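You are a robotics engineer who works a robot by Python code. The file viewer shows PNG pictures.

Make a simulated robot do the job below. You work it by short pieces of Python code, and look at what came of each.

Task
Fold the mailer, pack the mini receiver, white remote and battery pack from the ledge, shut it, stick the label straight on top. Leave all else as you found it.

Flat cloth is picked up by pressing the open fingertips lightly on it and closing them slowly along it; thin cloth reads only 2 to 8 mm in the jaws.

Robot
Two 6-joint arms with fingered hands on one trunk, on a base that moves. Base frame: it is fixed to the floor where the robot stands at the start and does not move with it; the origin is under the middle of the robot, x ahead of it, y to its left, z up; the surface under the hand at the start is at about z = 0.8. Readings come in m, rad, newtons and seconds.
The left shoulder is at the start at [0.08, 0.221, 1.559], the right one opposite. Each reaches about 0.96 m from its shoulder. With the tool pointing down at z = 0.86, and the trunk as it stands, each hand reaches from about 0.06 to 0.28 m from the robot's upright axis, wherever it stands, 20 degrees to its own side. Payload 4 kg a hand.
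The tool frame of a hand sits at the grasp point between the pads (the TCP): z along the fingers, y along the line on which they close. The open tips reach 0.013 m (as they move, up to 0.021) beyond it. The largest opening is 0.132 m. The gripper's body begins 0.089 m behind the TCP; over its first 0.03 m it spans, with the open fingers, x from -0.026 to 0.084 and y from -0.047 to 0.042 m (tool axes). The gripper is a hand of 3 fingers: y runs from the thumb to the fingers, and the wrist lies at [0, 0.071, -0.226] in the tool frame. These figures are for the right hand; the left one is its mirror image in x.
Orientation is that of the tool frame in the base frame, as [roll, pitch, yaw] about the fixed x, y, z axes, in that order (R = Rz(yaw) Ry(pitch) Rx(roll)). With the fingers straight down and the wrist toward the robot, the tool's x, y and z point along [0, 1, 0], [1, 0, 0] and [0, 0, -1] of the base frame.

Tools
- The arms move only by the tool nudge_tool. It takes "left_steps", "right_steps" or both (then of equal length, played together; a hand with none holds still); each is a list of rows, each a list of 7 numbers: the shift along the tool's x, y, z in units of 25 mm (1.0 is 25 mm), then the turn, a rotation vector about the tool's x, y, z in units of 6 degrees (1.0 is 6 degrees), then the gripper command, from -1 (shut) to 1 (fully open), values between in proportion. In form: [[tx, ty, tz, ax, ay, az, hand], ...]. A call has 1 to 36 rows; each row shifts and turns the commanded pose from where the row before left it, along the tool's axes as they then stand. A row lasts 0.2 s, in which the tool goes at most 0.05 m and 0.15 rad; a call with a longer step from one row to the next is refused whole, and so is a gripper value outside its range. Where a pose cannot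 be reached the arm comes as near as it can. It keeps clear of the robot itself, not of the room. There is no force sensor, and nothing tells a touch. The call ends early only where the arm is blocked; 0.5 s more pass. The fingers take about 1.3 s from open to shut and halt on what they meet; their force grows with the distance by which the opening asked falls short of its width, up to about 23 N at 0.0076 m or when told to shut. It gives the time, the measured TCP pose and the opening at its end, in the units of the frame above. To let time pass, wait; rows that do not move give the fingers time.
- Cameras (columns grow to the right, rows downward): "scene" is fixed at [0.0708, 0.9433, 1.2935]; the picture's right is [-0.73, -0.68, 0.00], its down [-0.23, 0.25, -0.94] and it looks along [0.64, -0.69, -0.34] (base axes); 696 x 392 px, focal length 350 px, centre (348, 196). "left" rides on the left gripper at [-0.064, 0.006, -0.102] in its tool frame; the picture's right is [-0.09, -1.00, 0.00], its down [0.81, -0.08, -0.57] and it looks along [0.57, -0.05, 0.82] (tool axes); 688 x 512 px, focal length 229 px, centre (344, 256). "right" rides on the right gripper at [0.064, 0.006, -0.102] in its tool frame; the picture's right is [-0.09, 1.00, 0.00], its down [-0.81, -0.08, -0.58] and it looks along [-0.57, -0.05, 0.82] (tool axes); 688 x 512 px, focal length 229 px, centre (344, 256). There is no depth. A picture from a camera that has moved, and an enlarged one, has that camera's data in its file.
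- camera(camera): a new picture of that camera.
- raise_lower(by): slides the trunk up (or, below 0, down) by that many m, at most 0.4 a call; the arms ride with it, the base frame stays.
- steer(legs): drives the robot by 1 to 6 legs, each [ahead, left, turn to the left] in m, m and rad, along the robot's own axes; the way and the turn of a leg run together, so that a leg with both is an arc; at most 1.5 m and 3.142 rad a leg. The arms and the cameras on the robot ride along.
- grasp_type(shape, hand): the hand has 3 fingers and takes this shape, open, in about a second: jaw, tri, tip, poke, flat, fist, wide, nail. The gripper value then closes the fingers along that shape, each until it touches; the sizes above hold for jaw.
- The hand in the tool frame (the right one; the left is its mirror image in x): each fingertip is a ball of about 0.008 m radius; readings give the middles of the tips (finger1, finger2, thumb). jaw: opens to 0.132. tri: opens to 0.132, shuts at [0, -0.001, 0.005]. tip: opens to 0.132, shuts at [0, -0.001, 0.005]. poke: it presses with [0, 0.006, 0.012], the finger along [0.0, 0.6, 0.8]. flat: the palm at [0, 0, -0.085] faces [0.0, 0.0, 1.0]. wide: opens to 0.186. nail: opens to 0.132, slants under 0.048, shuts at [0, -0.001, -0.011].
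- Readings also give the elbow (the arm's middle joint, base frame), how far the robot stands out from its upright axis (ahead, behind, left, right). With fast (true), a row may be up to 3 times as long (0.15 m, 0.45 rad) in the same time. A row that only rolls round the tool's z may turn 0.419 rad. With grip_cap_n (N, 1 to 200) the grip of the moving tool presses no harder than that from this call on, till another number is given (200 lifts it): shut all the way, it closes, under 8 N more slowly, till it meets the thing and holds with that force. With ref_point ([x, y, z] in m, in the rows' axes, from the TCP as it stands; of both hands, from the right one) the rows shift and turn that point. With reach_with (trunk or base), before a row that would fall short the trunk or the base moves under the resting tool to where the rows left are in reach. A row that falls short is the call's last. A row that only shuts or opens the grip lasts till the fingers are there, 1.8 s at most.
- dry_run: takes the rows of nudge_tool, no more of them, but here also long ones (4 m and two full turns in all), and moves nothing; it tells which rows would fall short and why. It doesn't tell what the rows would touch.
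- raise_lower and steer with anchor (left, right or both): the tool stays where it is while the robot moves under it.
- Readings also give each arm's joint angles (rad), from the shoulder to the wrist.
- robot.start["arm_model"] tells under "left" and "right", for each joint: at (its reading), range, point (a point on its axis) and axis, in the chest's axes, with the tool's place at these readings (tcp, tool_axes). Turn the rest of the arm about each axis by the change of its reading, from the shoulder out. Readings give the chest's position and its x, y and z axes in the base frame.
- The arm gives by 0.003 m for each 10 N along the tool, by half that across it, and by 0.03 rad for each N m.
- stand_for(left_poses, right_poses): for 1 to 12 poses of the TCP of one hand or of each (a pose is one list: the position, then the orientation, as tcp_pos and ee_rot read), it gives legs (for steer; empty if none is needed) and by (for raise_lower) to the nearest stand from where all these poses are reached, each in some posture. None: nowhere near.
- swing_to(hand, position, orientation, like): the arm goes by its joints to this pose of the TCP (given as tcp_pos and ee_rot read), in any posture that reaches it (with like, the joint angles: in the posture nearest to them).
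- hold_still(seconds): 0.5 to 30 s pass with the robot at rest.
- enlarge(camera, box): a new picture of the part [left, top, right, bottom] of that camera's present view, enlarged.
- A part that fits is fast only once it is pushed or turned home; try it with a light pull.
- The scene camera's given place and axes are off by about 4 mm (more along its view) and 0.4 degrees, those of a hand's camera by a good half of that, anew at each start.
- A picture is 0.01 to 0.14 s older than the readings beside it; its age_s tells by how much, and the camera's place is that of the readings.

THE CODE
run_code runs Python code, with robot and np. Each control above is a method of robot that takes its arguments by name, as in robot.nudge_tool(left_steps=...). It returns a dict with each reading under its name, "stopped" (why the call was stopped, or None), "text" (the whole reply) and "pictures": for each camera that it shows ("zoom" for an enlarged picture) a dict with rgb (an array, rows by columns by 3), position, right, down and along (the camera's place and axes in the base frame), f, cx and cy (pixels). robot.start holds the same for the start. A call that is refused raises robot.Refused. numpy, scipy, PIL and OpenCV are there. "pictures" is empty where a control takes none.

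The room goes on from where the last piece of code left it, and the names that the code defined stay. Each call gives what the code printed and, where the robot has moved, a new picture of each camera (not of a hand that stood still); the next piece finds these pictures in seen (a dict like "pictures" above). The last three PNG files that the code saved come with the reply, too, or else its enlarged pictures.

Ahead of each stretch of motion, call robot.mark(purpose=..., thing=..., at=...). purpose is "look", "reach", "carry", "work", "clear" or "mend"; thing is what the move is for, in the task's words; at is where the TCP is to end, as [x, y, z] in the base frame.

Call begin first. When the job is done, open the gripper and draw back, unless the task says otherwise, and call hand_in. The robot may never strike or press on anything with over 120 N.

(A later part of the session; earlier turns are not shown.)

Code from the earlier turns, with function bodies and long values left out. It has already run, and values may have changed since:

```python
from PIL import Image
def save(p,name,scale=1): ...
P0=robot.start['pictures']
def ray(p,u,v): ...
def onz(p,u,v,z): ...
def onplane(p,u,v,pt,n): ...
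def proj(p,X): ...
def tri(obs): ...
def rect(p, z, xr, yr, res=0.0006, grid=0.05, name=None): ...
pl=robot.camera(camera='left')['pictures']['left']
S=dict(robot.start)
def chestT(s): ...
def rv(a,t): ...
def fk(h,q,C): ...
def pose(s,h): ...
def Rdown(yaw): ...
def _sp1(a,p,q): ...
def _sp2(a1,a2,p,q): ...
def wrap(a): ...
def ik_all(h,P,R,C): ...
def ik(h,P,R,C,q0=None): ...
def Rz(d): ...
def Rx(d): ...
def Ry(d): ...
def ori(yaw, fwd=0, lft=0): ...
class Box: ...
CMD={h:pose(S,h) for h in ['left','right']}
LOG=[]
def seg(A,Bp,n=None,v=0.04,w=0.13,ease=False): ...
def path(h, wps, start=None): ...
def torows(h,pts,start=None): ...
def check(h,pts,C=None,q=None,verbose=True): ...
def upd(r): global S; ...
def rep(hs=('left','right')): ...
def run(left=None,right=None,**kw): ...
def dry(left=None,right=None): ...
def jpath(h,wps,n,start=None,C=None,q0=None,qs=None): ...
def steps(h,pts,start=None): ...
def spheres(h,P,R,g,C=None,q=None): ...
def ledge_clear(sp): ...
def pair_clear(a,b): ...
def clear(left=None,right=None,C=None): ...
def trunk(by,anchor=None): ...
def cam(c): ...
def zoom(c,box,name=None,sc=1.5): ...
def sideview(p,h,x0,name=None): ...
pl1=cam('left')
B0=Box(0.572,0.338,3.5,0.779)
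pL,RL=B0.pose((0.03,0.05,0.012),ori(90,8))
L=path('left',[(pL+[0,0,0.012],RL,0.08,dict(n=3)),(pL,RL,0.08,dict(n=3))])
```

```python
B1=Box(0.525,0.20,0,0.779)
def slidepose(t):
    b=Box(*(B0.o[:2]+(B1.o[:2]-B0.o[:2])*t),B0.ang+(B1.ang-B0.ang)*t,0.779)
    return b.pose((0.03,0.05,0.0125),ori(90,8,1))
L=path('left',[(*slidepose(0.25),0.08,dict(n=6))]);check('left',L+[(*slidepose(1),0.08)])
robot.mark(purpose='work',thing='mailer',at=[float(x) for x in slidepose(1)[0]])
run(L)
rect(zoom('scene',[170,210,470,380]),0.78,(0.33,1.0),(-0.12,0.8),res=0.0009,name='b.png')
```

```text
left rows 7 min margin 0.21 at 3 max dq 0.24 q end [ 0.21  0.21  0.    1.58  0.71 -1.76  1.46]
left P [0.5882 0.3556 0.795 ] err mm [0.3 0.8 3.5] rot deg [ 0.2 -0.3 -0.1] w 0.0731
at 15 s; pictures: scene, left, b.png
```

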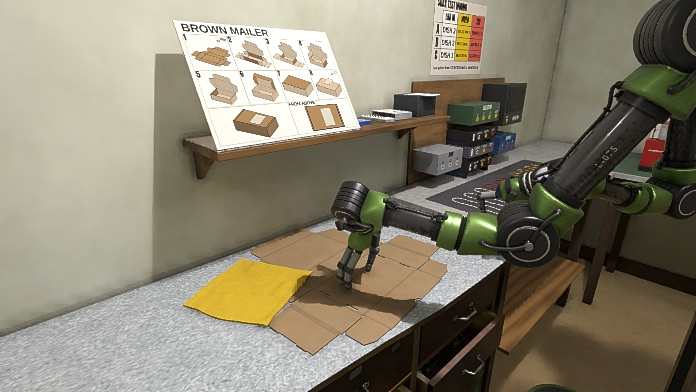

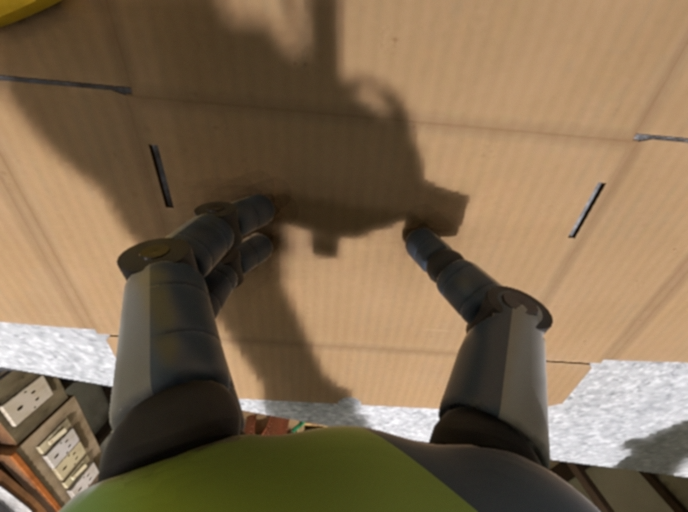

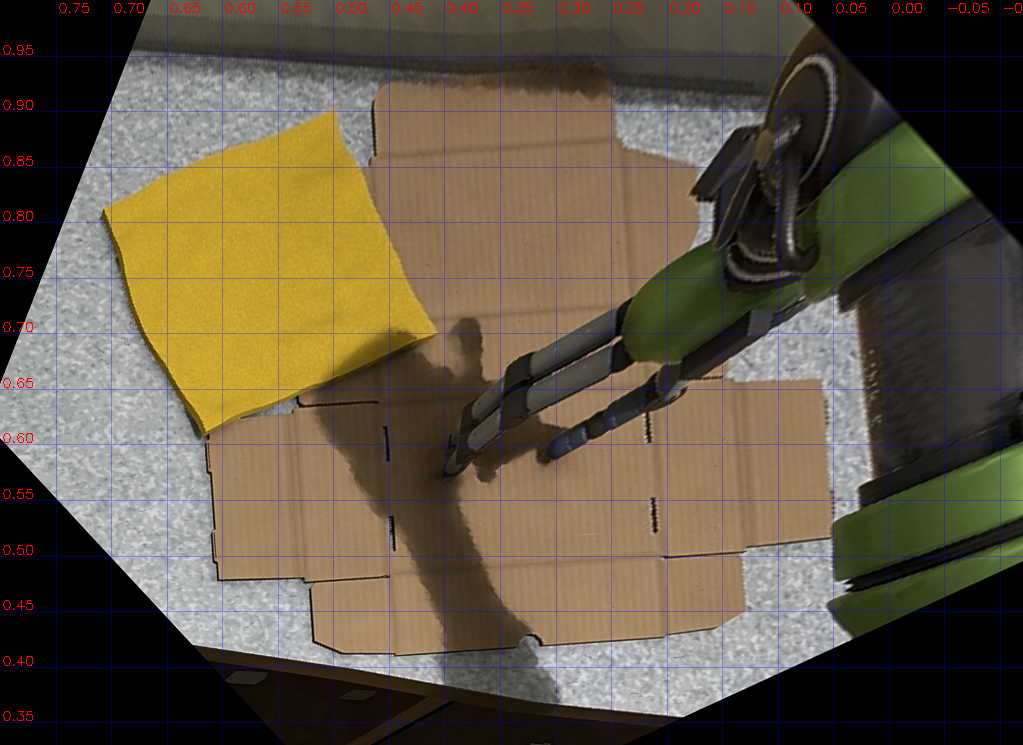

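```python
NF=np.array([0,0.026,0.0]);NT=np.array([0,-0.030,0.0])
def at(b,p,R,off): 
    P,Rw=b.pose(p,R);return P-Rw@off,Rw
for dz in [0,0.05,0.1]:
    C=chestT(S);C[2,3]+=dz
    for name,R,off in [('f180',ori(180,6),NF),('f200',Rz(20)@ori(180,6),NF),('t0',ori(0,15),NT),('t0_25',ori(0,25),NT)]:
        o=[]
        for p in [(-0.16,-0.09,0),(-0.12,-0.09,0.06),(-0.04,-0.09,0.05)]:
            P,Rw=at(B0,p,R,off);q,m=ik('right',P,Rw,C)
            o.append('m%.2f c%.3f'%(m,pair_clear(spheres('right',P,Rw,0.07,C,q),spheres('left',*CMD['left'],0.08,C))))
        print(dz,name,o,q.round(1),'left m %.2f'%ik('left',*CMD['left'],C)[1])
```

```text
0 f180 ['m0.46 c-0.015', 'm0.50 c0.012', 'm0.25 c0.021'] [-0.9  0.7  0.   1.  -0.6 -1.1 -2.2] left m 0.21
0 f200 ['m0.53 c0.009', 'm0.44 c0.032', 'm0.31 c0.017'] [-0.8  0.6  0.   1.  -0.4 -0.9 -2.6] left m 0.21
0 t0 ['m0.15 c0.026', 'm0.04 c0.013', 'm-0.07 c-0.010'] [-0.8  1.1  0.   0.2  0.3 -1.7  0.7] left m 0.21
0 t0_25 ['m0.19 c0.009', 'm0.07 c0.006', 'm0.09 c0.003'] [-0.8  0.9  0.   0.7  0.2 -1.7  0.7] left m 0.21
0.05 f180 ['m0.31 c-0.005', 'm0.38 c0.001', 'm0.13 c0.021'] [-0.9  0.7  0.   0.8 -0.7 -1.  -2.1] left m 0.33
0.05 f200 ['m0.38 c0.017', 'm0.45 c0.023', 'm0.19 c0.017'] [-0.8  0.6  0.   0.9 -0.4 -0.8 -2.5] left m 0.33
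0.05 t0 ['m0.10 c0.026', 'm0.13 c0.028', 'm-0.16 c-0.010'] [-0.8  1.   0.   0.2  0.3 -1.6  0.6] left m 0.33
0.05 t0_25 ['m0.23 c0.009', 'm0.22 c0.022', 'm-0.01 c0.003'] [-0.8  1.   0.   0.2  0.2 -1.4  0.7] left m 0.33
0.1 f180 ['m0.16 c0.019', 'm0.25 c0.001', 'm0.00 c0.021'] [-0.9  0.9  0.   0.3 -0.9 -0.7 -1.8] left m 0.27
0.1 f200 ['m0.22 c0.038', 'm0.31 c0.024', 'm0.06 c0.017'] [-0.8  0.7  0.   0.6 -0.5 -0.6 -2.4] left m 0.27
0.1 t0 ['m-0.03 c0.030', 'm0.01 c0.042', 'm-0.28 c-0.010'] [-0.8  1.   0.   0.2  0.3 -1.5  0.6] left m 0.27
0.1 t0_25 ['m0.09 c0.016', 'm0.15 c0.025', 'm-0.13 c0.003'] [-0.8  1.   0.   0.2  0.2 -1.4  0.7] left m 0.27
at 15 s; pictures: none, as the robot has not moved
```

```python
Ssave=S;S=dict(robot.start)
Image.fromarray(np.vstack([np.hstack([sideview(pl,'left',0),sideview(pl,'left',-0.012)])])).save('a.png');S=Ssave
save({'rgb':P0['scene']['rgb'][130:210,325:405]},'b.png',10)
print(S['left_fingertips'])
```

```text
[[-0.0121, 0.0453, 0.005], [0.0119, 0.0478, 0.0044], [0.0003, -0.0443, 0.0038]]
at 15 s; pictures: a.png, b.png
```

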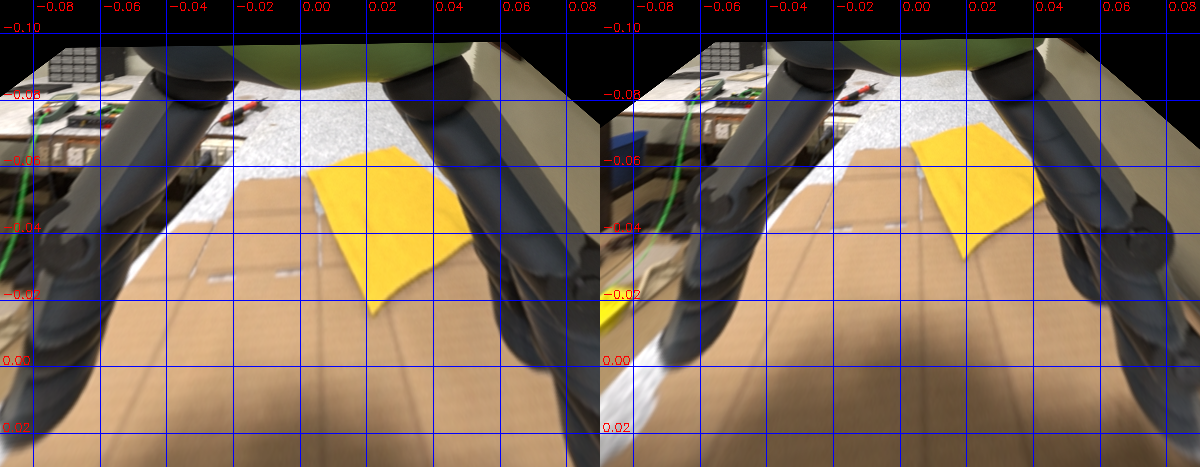

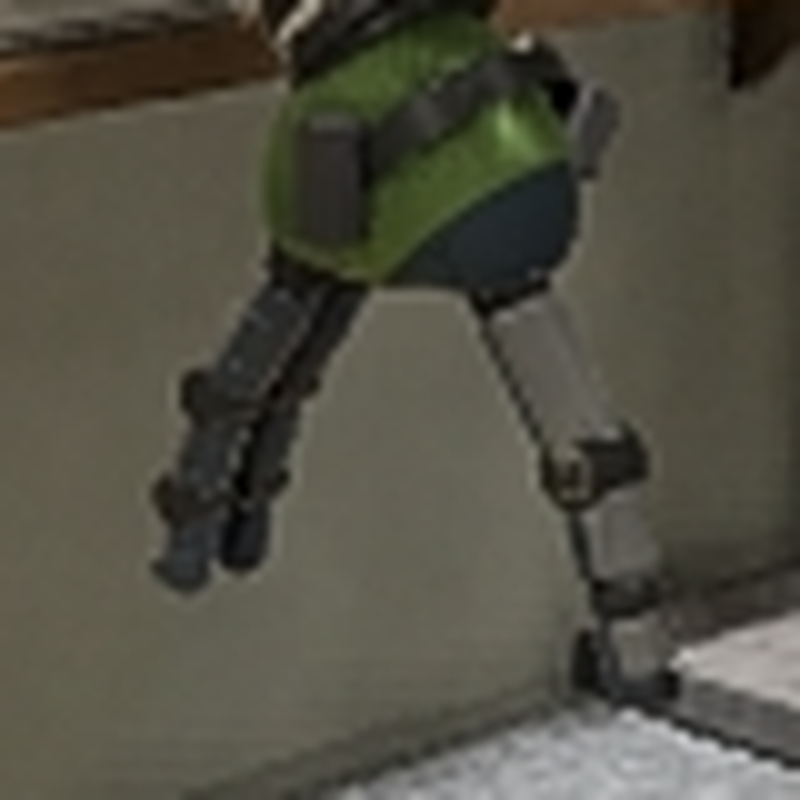

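```python
def slidepose(t,w=0.0105):
    b=Box(*(B0.o[:2]+(B1.o[:2]-B0.o[:2])*t),B0.ang+(B1.ang-B0.ang)*t,0.779)
    return b.pose((0.035,0.025,w),ori(90,6,1))
P,R=slidepose(0)
L=path('left',[(CMD['left'][0]+[0,0,0.012],None,0.08,dict(n=1)),(P+[0,0,0.016],R,0.132,dict(n=4)),(P,R,0.132,dict(n=3))]);check('left',L)
robot.mark(purpose='mend',thing='mailer',at=[float(x) for x in P])
run(L);print(S['left_fingertips'])
robot.mark(purpose='work',thing='mailer',at=[float(x) for x in slidepose(1)[0]])
run(path('left',[(*slidepose(0.25),0.132,dict(n=6))]));print(S['left_fingertips'])
rect(zoom('scene',[170,210,470,380]),0.78,(0.33,1.0),(-0.12,0.8),res=0.0009,name='b.png')
```

```text
left rows 8 min margin 0.18 at 0 max dq 0.03 q end [ 0.39  0.45  0.    1.22  0.69 -1.78  1.31]
left P [0.604  0.3658 0.7905] err mm [-1.4  0.7  1. ] rot deg [ 0.  -0.2 -0.2] w 0.1316
[[-0.0122, 0.0747, 0.0052], [0.0122, 0.0741, 0.0049], [0.0, -0.0742, 0.0037]]
left P [0.5939 0.3307 0.7898] err mm [-0.2  0.6  0.3] rot deg [-0.2 -0.1  0.1] w 0.1316
[[-0.0122, 0.0747, 0.0052], [0.0122, 0.0741, 0.0049], [0.0, -0.0742, 0.0037]]
at 19 s; pictures: scene, left, b.png
```

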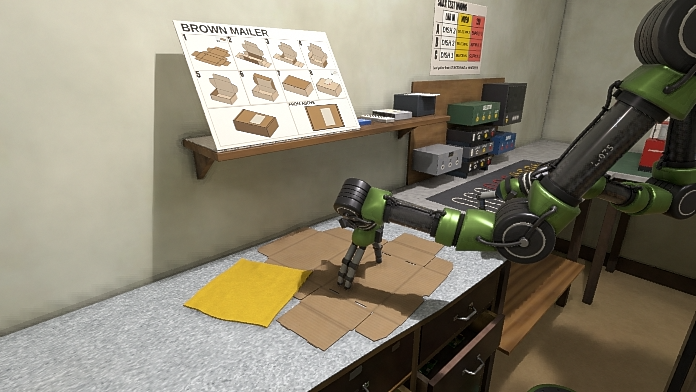

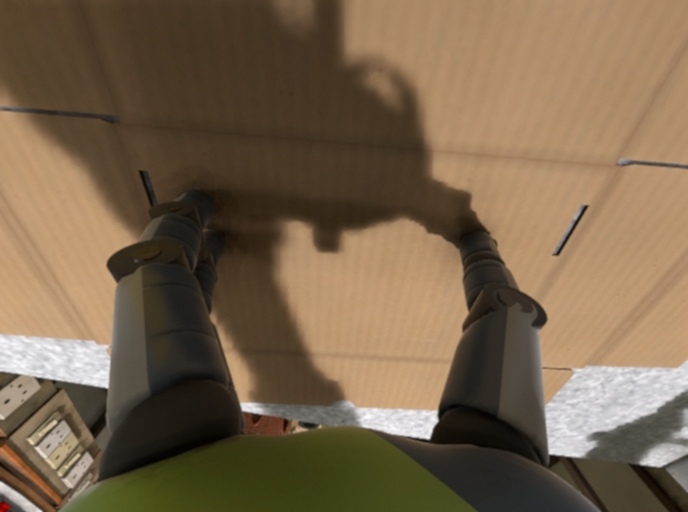

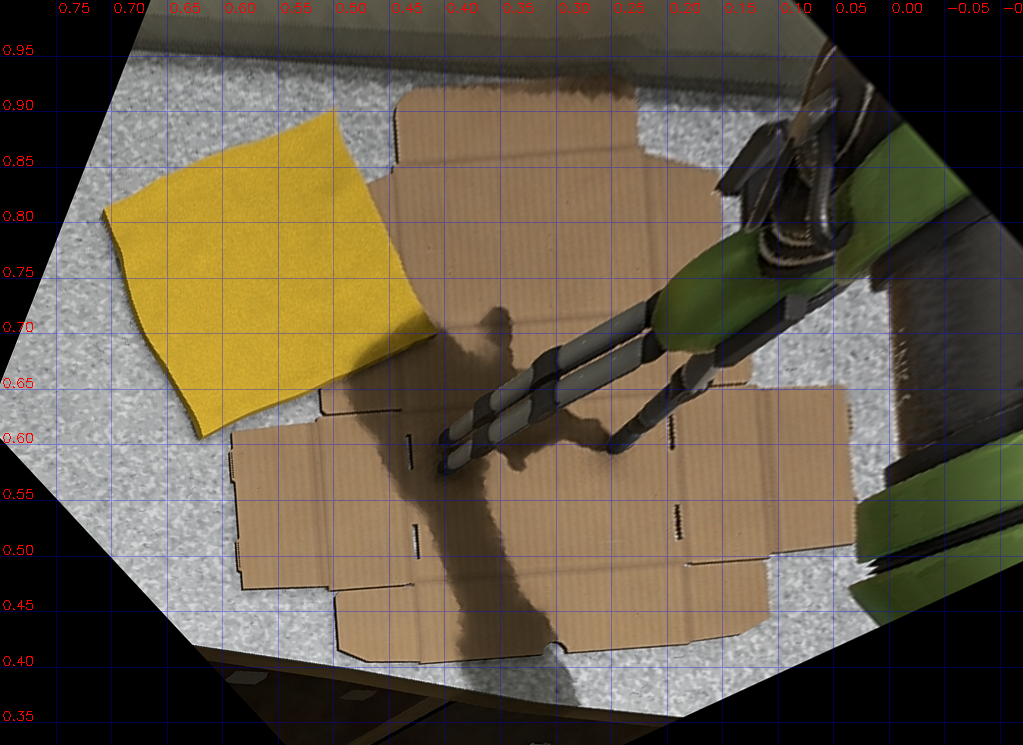

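```python
Bn=Box(0.568,0.317,3.3,0.7755);B1=Box(0.525,0.20,0,0.7755)
rel=Bn.inv(CMD['left'][0]);relR=Bn.R.T@CMD['left'][1];rel[2]-=0.002;print(rel)
L=path('left',[(*Bn.pose(rel,relR),0.132,dict(n=1)),(*B1.pose(rel,relR),0.132,dict(n=14,ease=True))]);check('left',L);clear(L)
robot.mark(purpose='work',thing='mailer',at=[float(x) for x in L[-1][0]])
run(L);print(S['left_fingertips'])
rect(zoom('scene',[170,200,500,380]),0.7755,(0.33,1.0),(-0.2,0.75),res=0.0009,name='b.png')
pl3=cam('left');rect(pl3,0.7755,(0.33,0.72),(-0.1,0.5),res=0.0005,name='c.png')
pr3=cam('right');rect(pr3,0.7755,(0.30,0.72),(-0.2,0.4),res=0.0005,name='d.png')
```

```text
[0.0268 0.0116 0.012 ]
left rows 15 min margin 0.23 at 2 max dq 0.03 q end [ 0.12  0.2   0.    1.57  0.7  -1.74  1.53]
clear ledgeL,ledgeR,pair,zL,zR [0.142 0.338 0.139 0.773 0.845] at [ 0  0 14  0  0]
left P [0.5517 0.2119 0.7899] err mm [-0.1  0.3  2.4] rot deg [-0.1 -0.1  0.2] w 0.1301
[[-0.0122, 0.0747, 0.0052], [0.0122, 0.0741, 0.0049], [0.0, -0.0742, 0.0037]]
at 22 s; pictures: scene, left, b.png, c.png, d.png
```

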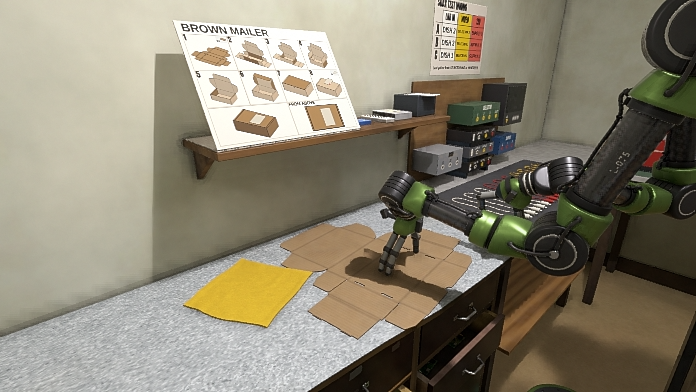

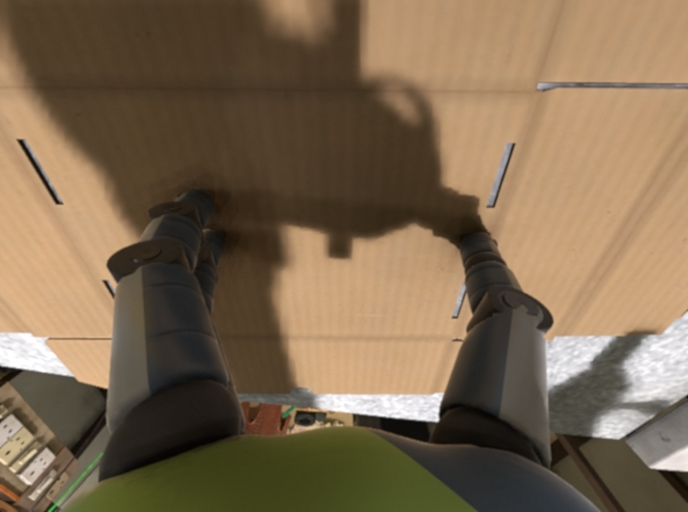

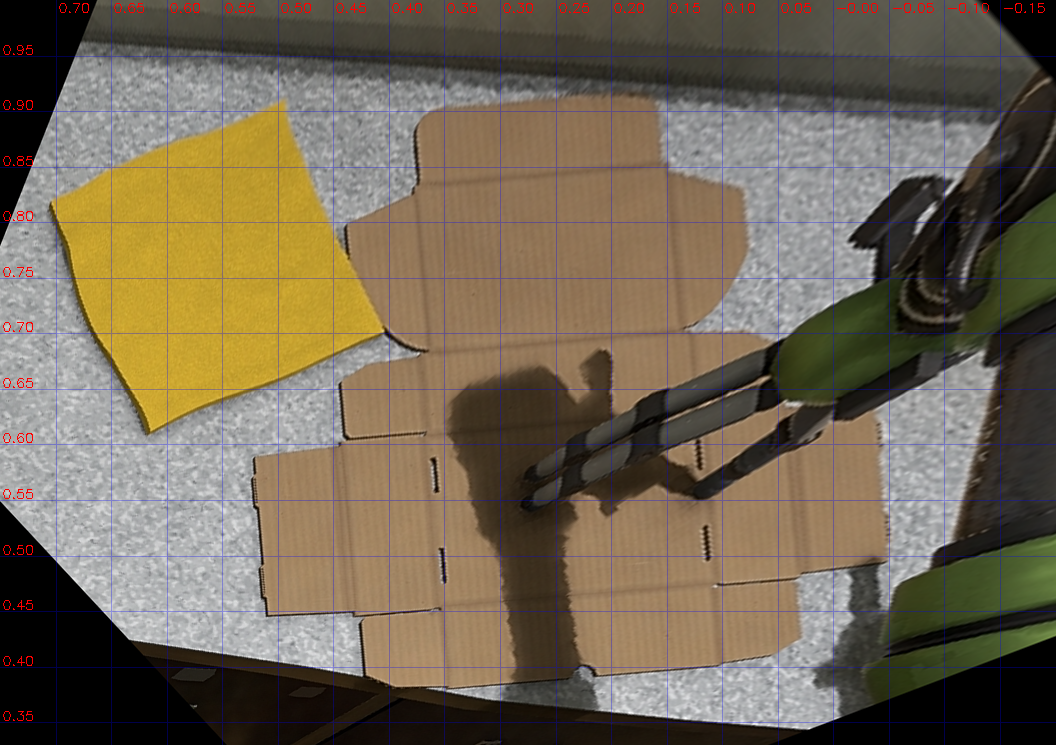

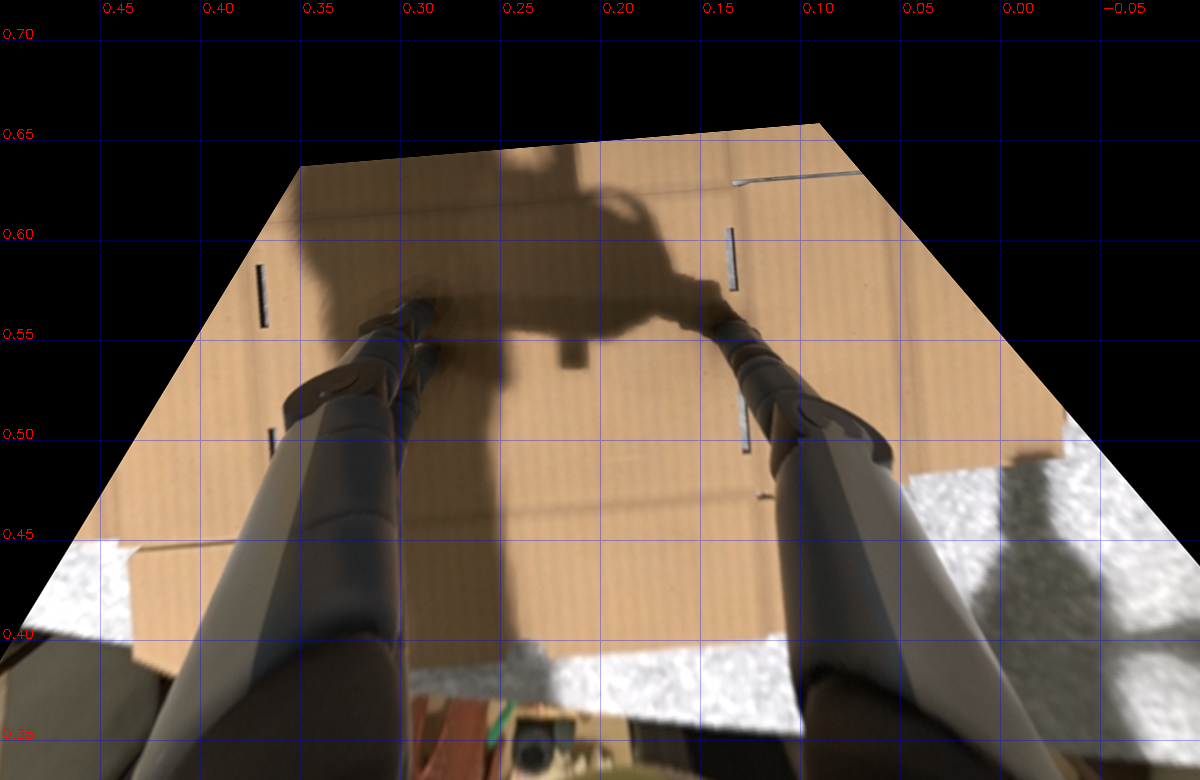

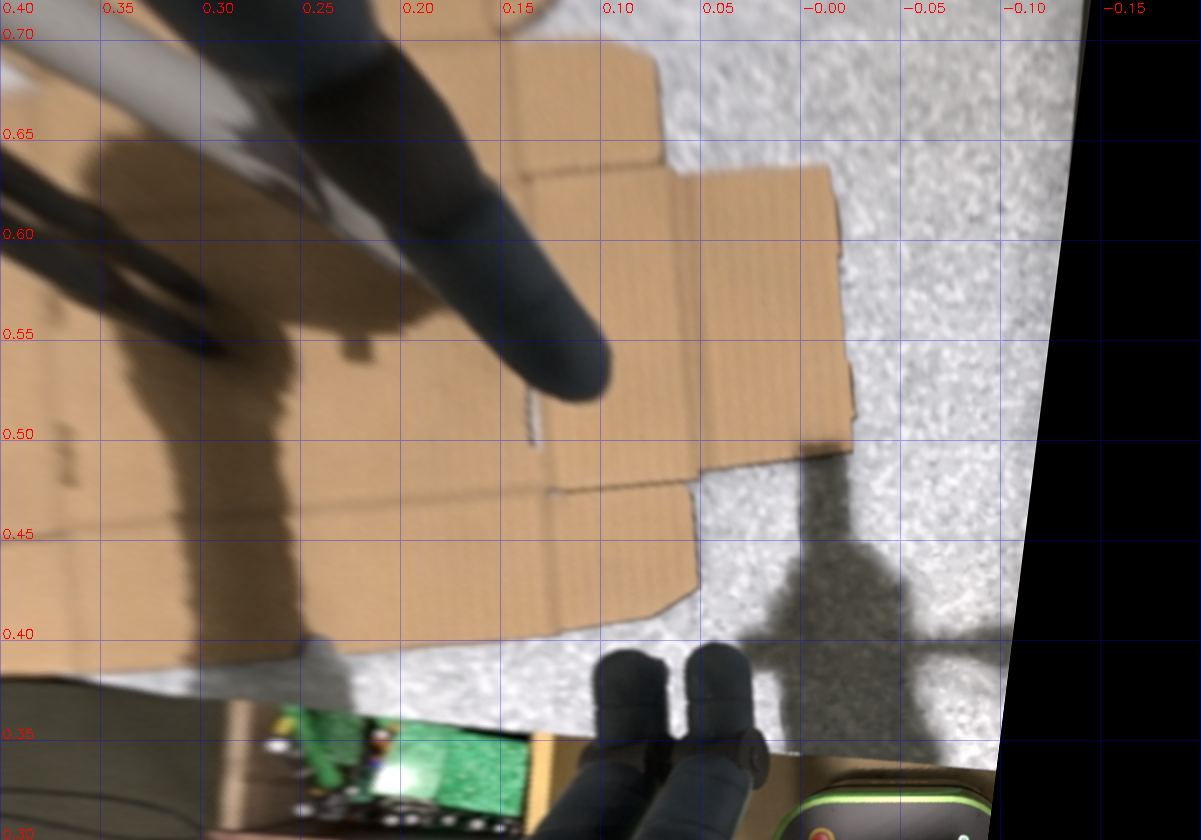

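```python
zoom('scene',[265,235,355,290],'a.png');zoom('right',[150,170,420,420],'b.png')
```

```text
at 22 s; pictures: a.png, b.png
```

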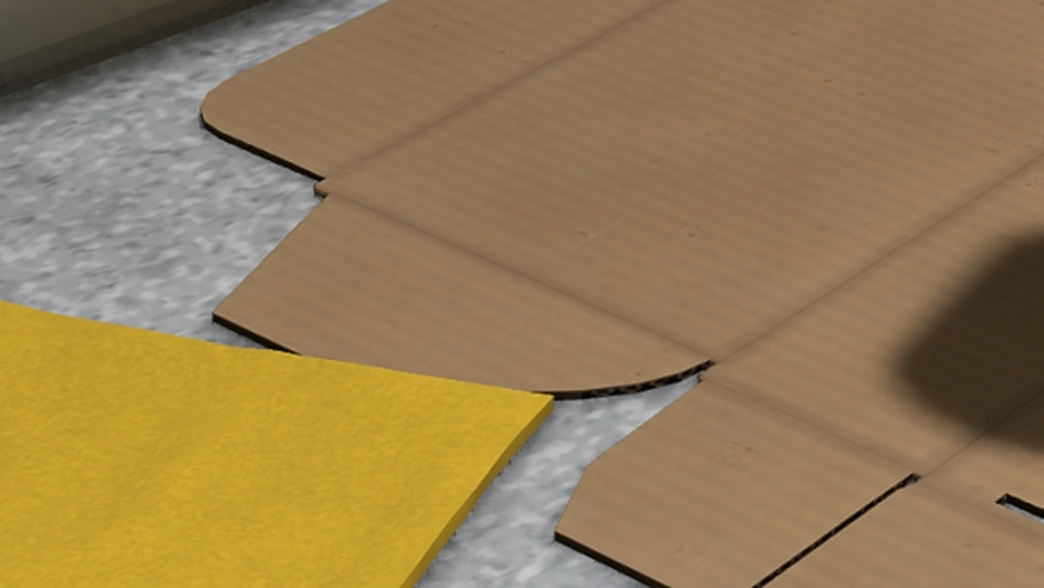

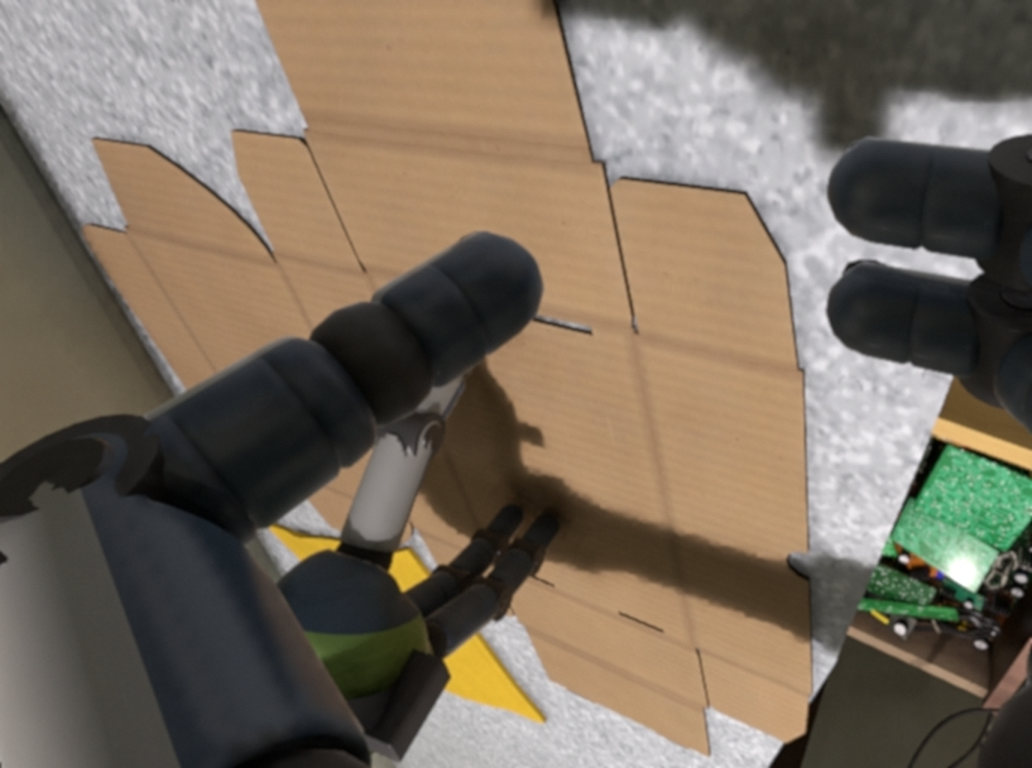

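```python
ZT=0.777
P,R=CMD['left']
L=path('left',[(P+[-0.022,-0.062,0],Rz(-3)@R,0.132,dict(n=9,ease=True))]);check('left',L);clear(L)
robot.mark(purpose='work',thing='mailer',at=[float(x) for x in L[-1][0]])
run(L)
rect(zoom('scene',[170,200,500,380]),ZT,(0.33,1.0),(-0.2,0.75),res=0.0009,name='b.png')
pl4=cam('left');rect(pl4,ZT,(0.33,0.72),(-0.1,0.5),res=0.0005,name='c.png')
pr4=cam('right');rect(pr4,ZT,(0.30,0.72),(-0.2,0.4),res=0.0005,name='d.png')
```

```text
left rows 9 min margin 0.27 at 0 max dq 0.02 q end [-0.01  0.14  0.    1.65  0.69 -1.7   1.61]
clear ledgeL,ledgeR,pair,zL,zR [0.171 0.338 0.115 0.773 0.845] at [0 0 8 0 0]
left P [0.5298 0.1491 0.7901] err mm [ 0.  -0.5  2.6] rot deg [-0.2 -0.2  0.4] w 0.1309
at 24 s; pictures: scene, left, b.png, c.png, d.png
```

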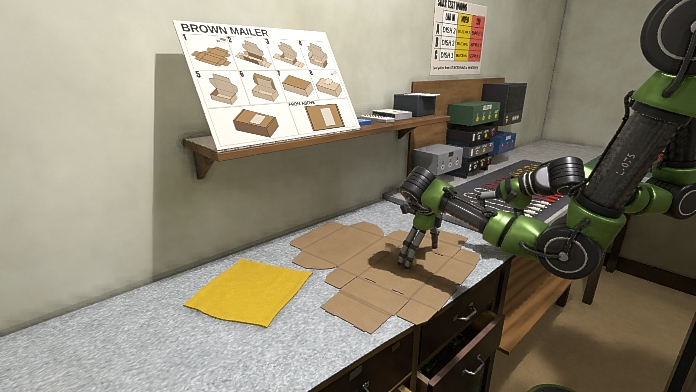

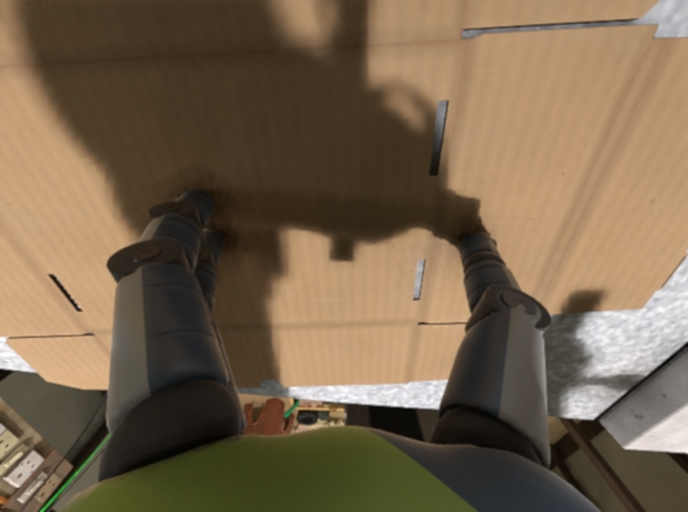

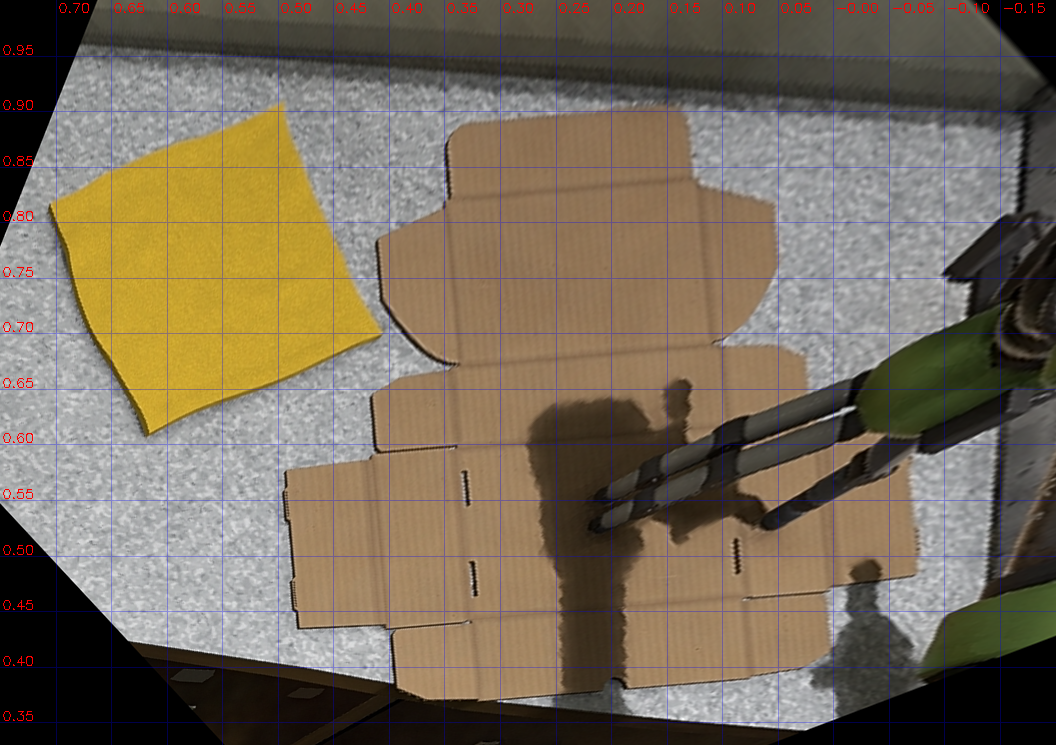

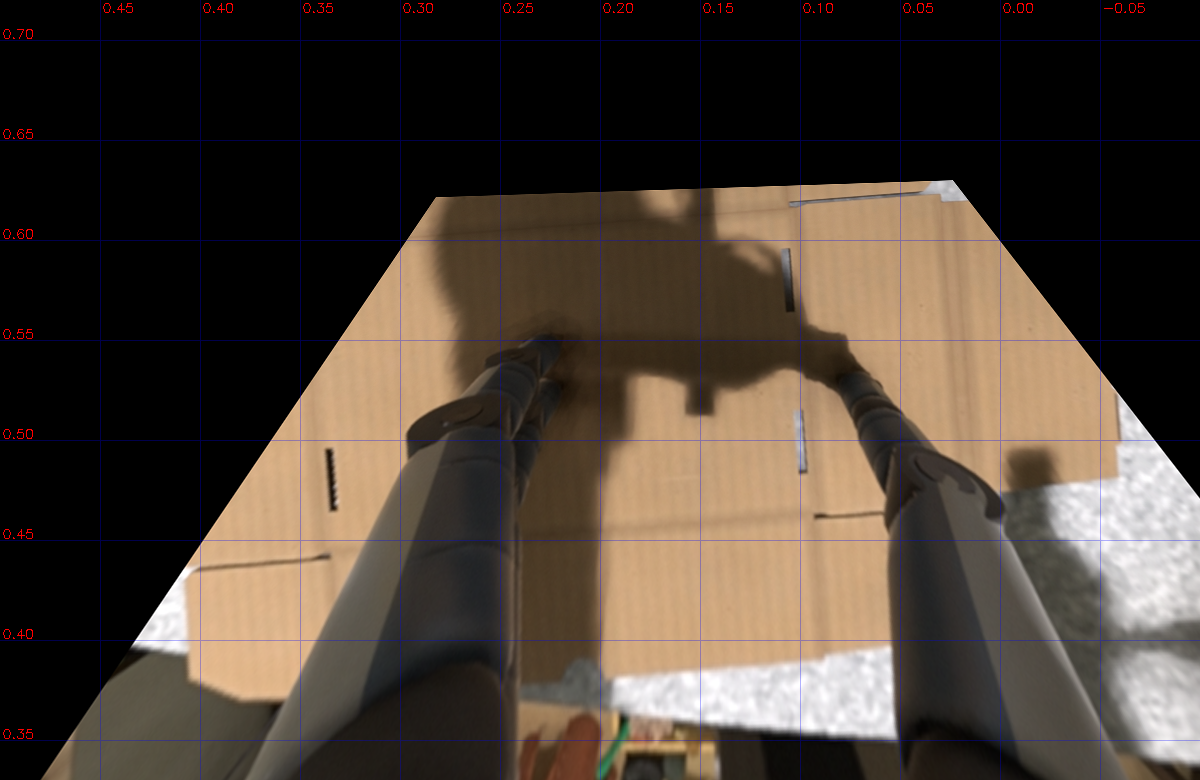

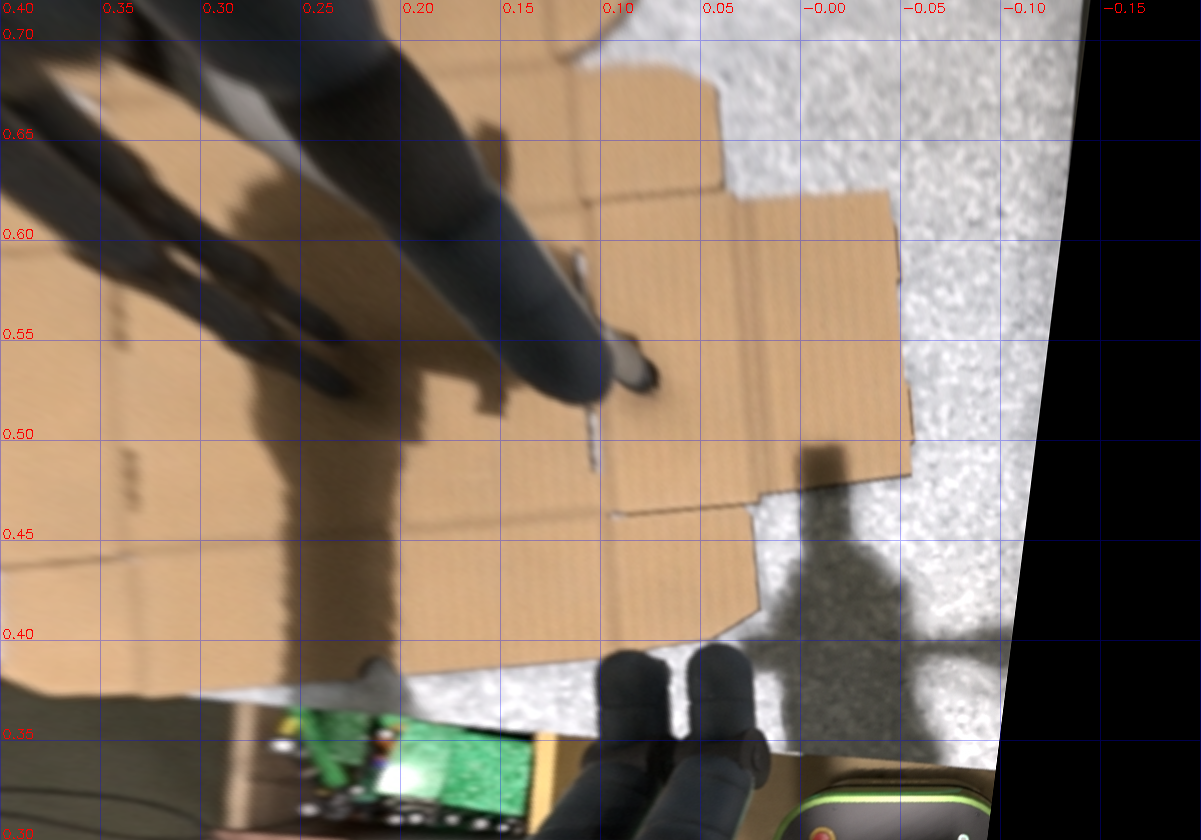

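```python
B=Box(0.530,0.221,4.6,ZT)
pH,RH=B.pose((0.03,0.07,0.0165),ori(90,8))
P,R=CMD['left']
L=path('left',[(P+[0,0.004,0.02],R,0.125,dict(n=2)),(pH+[0,-0.01,0.018],RH,0.01,dict(n=7)),(pH+[0,0,0.008],RH,0.0,dict(n=2)),(pH,RH,0.0,dict(n=3))])
RF=ori(180,7)
Pn,Rn=at(B,(-0.163,-0.07,0.006),RF,NF)
Rr=path('right',[(None,None,None,dict(n=3)),(Pn+[-0.003,-0.02,0.025],Rn,0.046,dict(n=8,ease=True)),(Pn,Rn,0.046,dict(n=3))])
check('left',L);check('right',Rr);clear(L,Rr)
robot.mark(purpose='reach',thing='mailer front wall',at=[float(x) for x in Pn])
run(L,Rr);print(S['left_fingertips'],S['right_fingertips'])
zoom('right',[230,130,500,330],'a.png')
```

```text
left rows 14 min margin 0.21 at 8 max dq 0.04 q end [ 0.31  0.22  0.    1.56  0.72 -1.77  1.45]
right rows 14 min margin 0.38 at 0 max dq 0.07 q end [-1.    0.1   0.    1.67 -0.65 -1.27 -2.18]
clear ledgeL,ledgeR,pair,zL,zR [0.178 0.332 0.043 0.779 0.769] at [ 1 10 13 13 13]
left P [0.5525 0.2948 0.7938] err mm [-1.8  1.6  0.3] rot deg [ 0.   0.1 -0.1] w 0.0
right P [0.398  0.1399 0.784 ] err mm [-0.9 -0.3 -2.2] rot deg [ 0.  -0.3  0.1] w 0.0462
[[-0.0115, 0.0051, 0.0045], [0.012, 0.0069, 0.0053], [0.0003, -0.0033, 0.003]] [[0.012, 0.031, -0.0108], [-0.0116, 0.0314, -0.0111], [-0.0009, -0.0322, -0.0125]]
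at 28 s; pictures: scene, right, left, a.png
```

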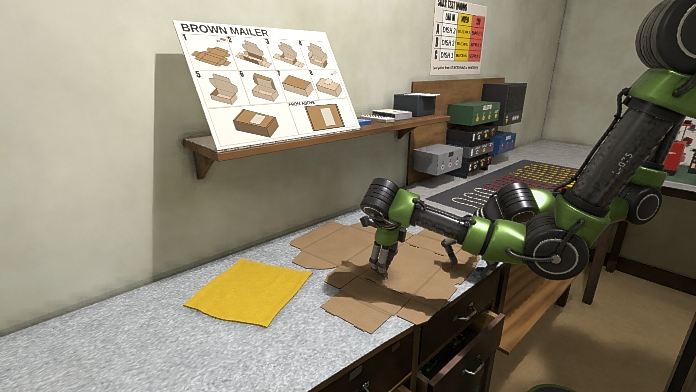

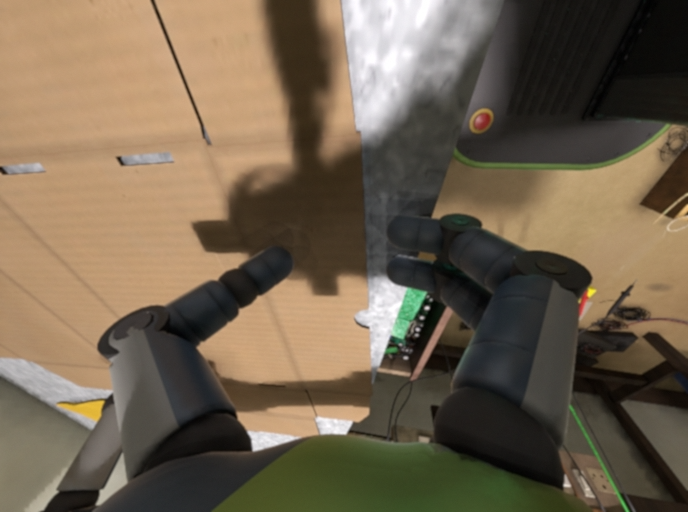

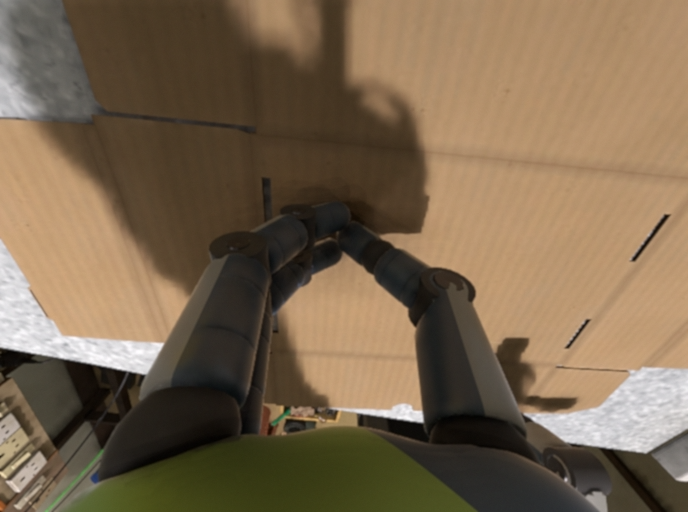

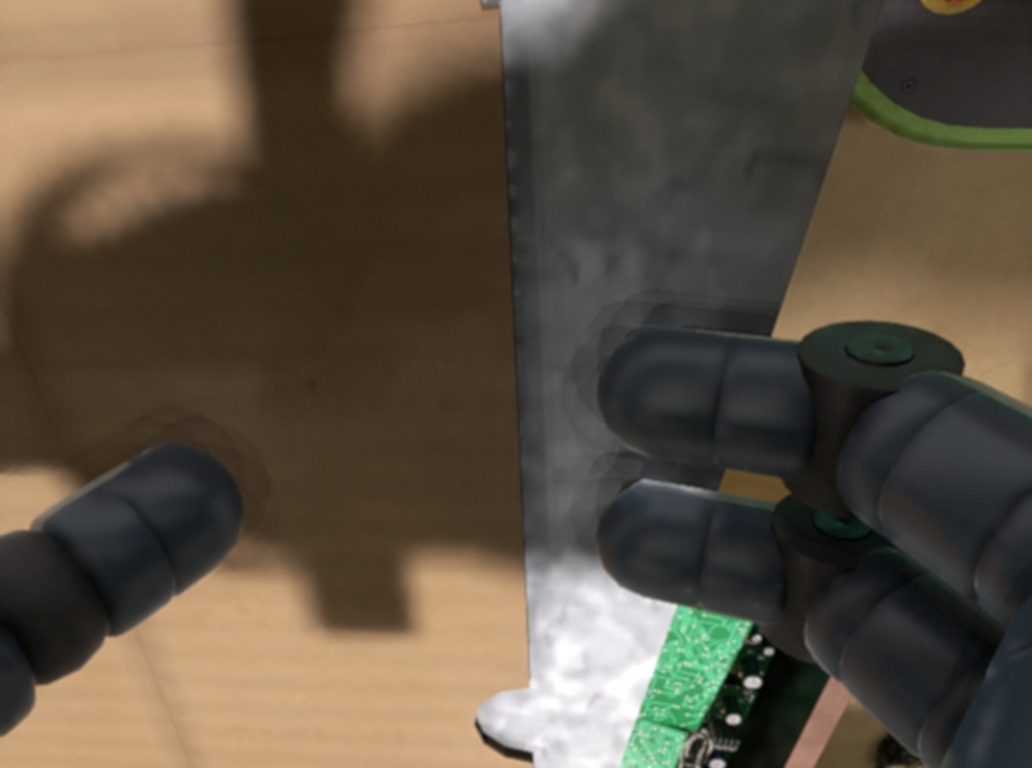

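```python
CMD['right']=(pose(S,'right')[0],CMD['right'][1]);CMD['left']=(CMD['left'][0]+[-0.001,0,-0.002],CMD['left'][1])
run(right=path('right',[(*at(B,(-0.160,-0.07,-0.0045),RF,NF),0.046,dict(n=3))]));print(S['right_fingertips'])
robot.mark(purpose='work',thing='mailer front wall',at=[float(x) for x in at(B,(-0.145,-0.07,-0.0045),RF,NF)[0]])
run(right=path('right',[(*at(B,(-0.145,-0.07,-0.0045),RF,NF),0.046,dict(n=5))]));print(S['right_fingertips'])
zoom('right',[230,130,500,330],'a.png')
```

```text
right P [0.4033 0.1397 0.7765] err mm [ 1.4 -0.8  0.8] rot deg [ 0.  -0.1  0.2] w 0.0462
[[0.012, 0.031, -0.0108], [-0.0116, 0.0314, -0.0111], [-0.0009, -0.0322, -0.0125]]
right P [0.4164 0.142  0.7764] err mm [-0.4  0.3  0.7] rot deg [ 0.  -0.1  0.2] w 0.0473
[[0.0125, 0.0317, -0.0111], [-0.0122, 0.0321, -0.0114], [-0.0009, -0.0322, -0.0125]]
at 30 s; pictures: scene, right, a.png
```

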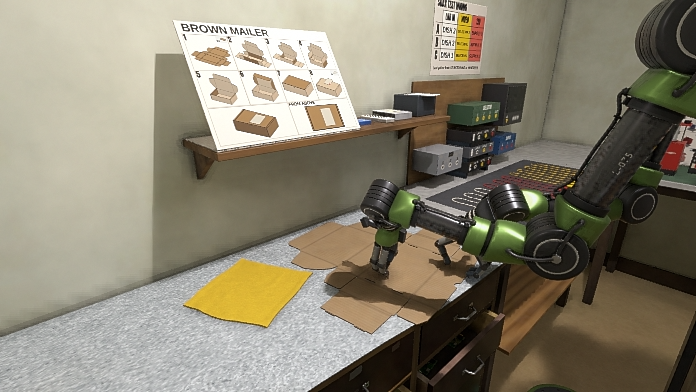

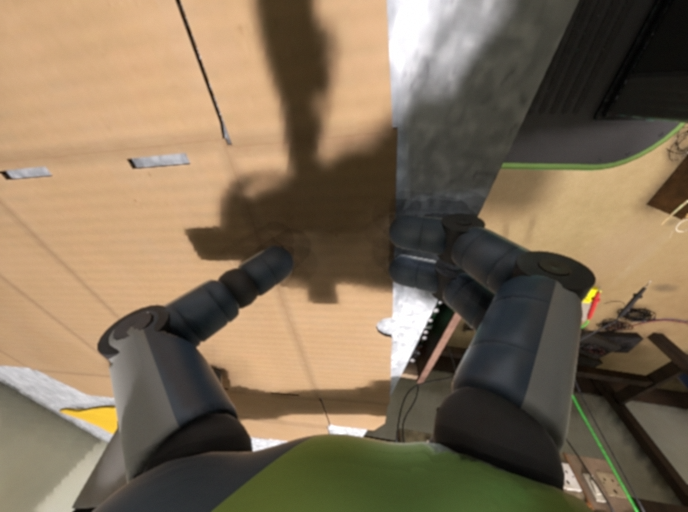

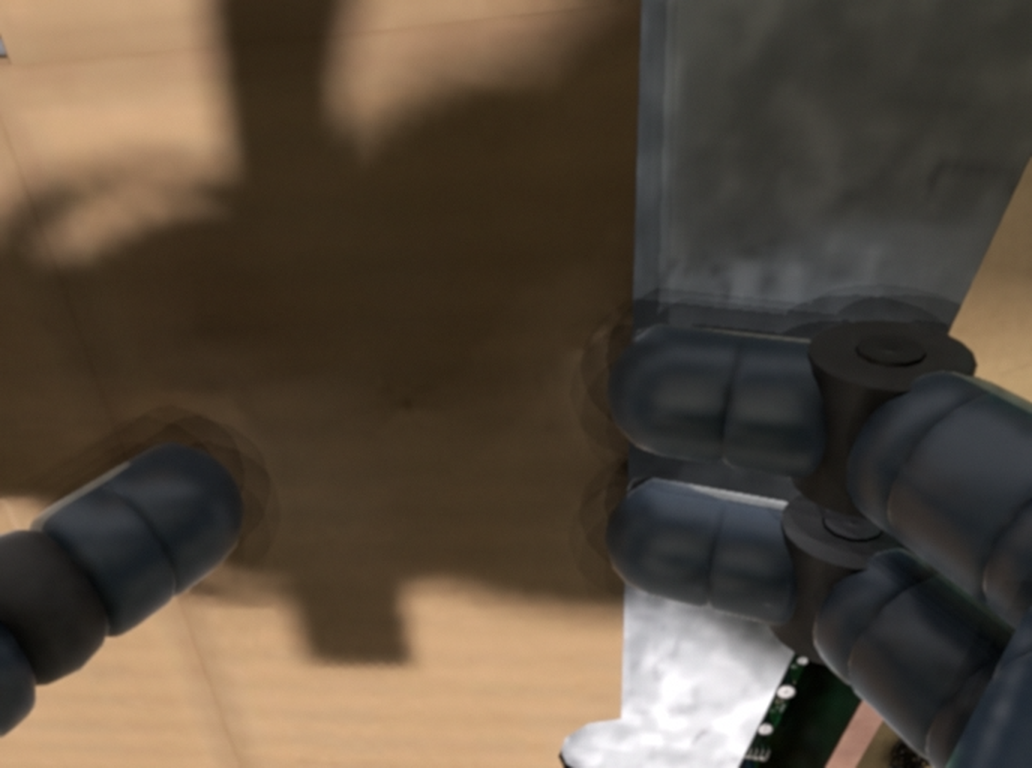

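```python
zoom('scene',[440,245,500,285],'a.png');zoom('right',[350,200,450,310],'b.png')
pr5=cam('right');rect(pr5,ZT,(0.33,0.62),(-0.05,0.4),res=0.0004,name='d.png')
```

```text
at 30 s; pictures: a.png, b.png, d.png
```

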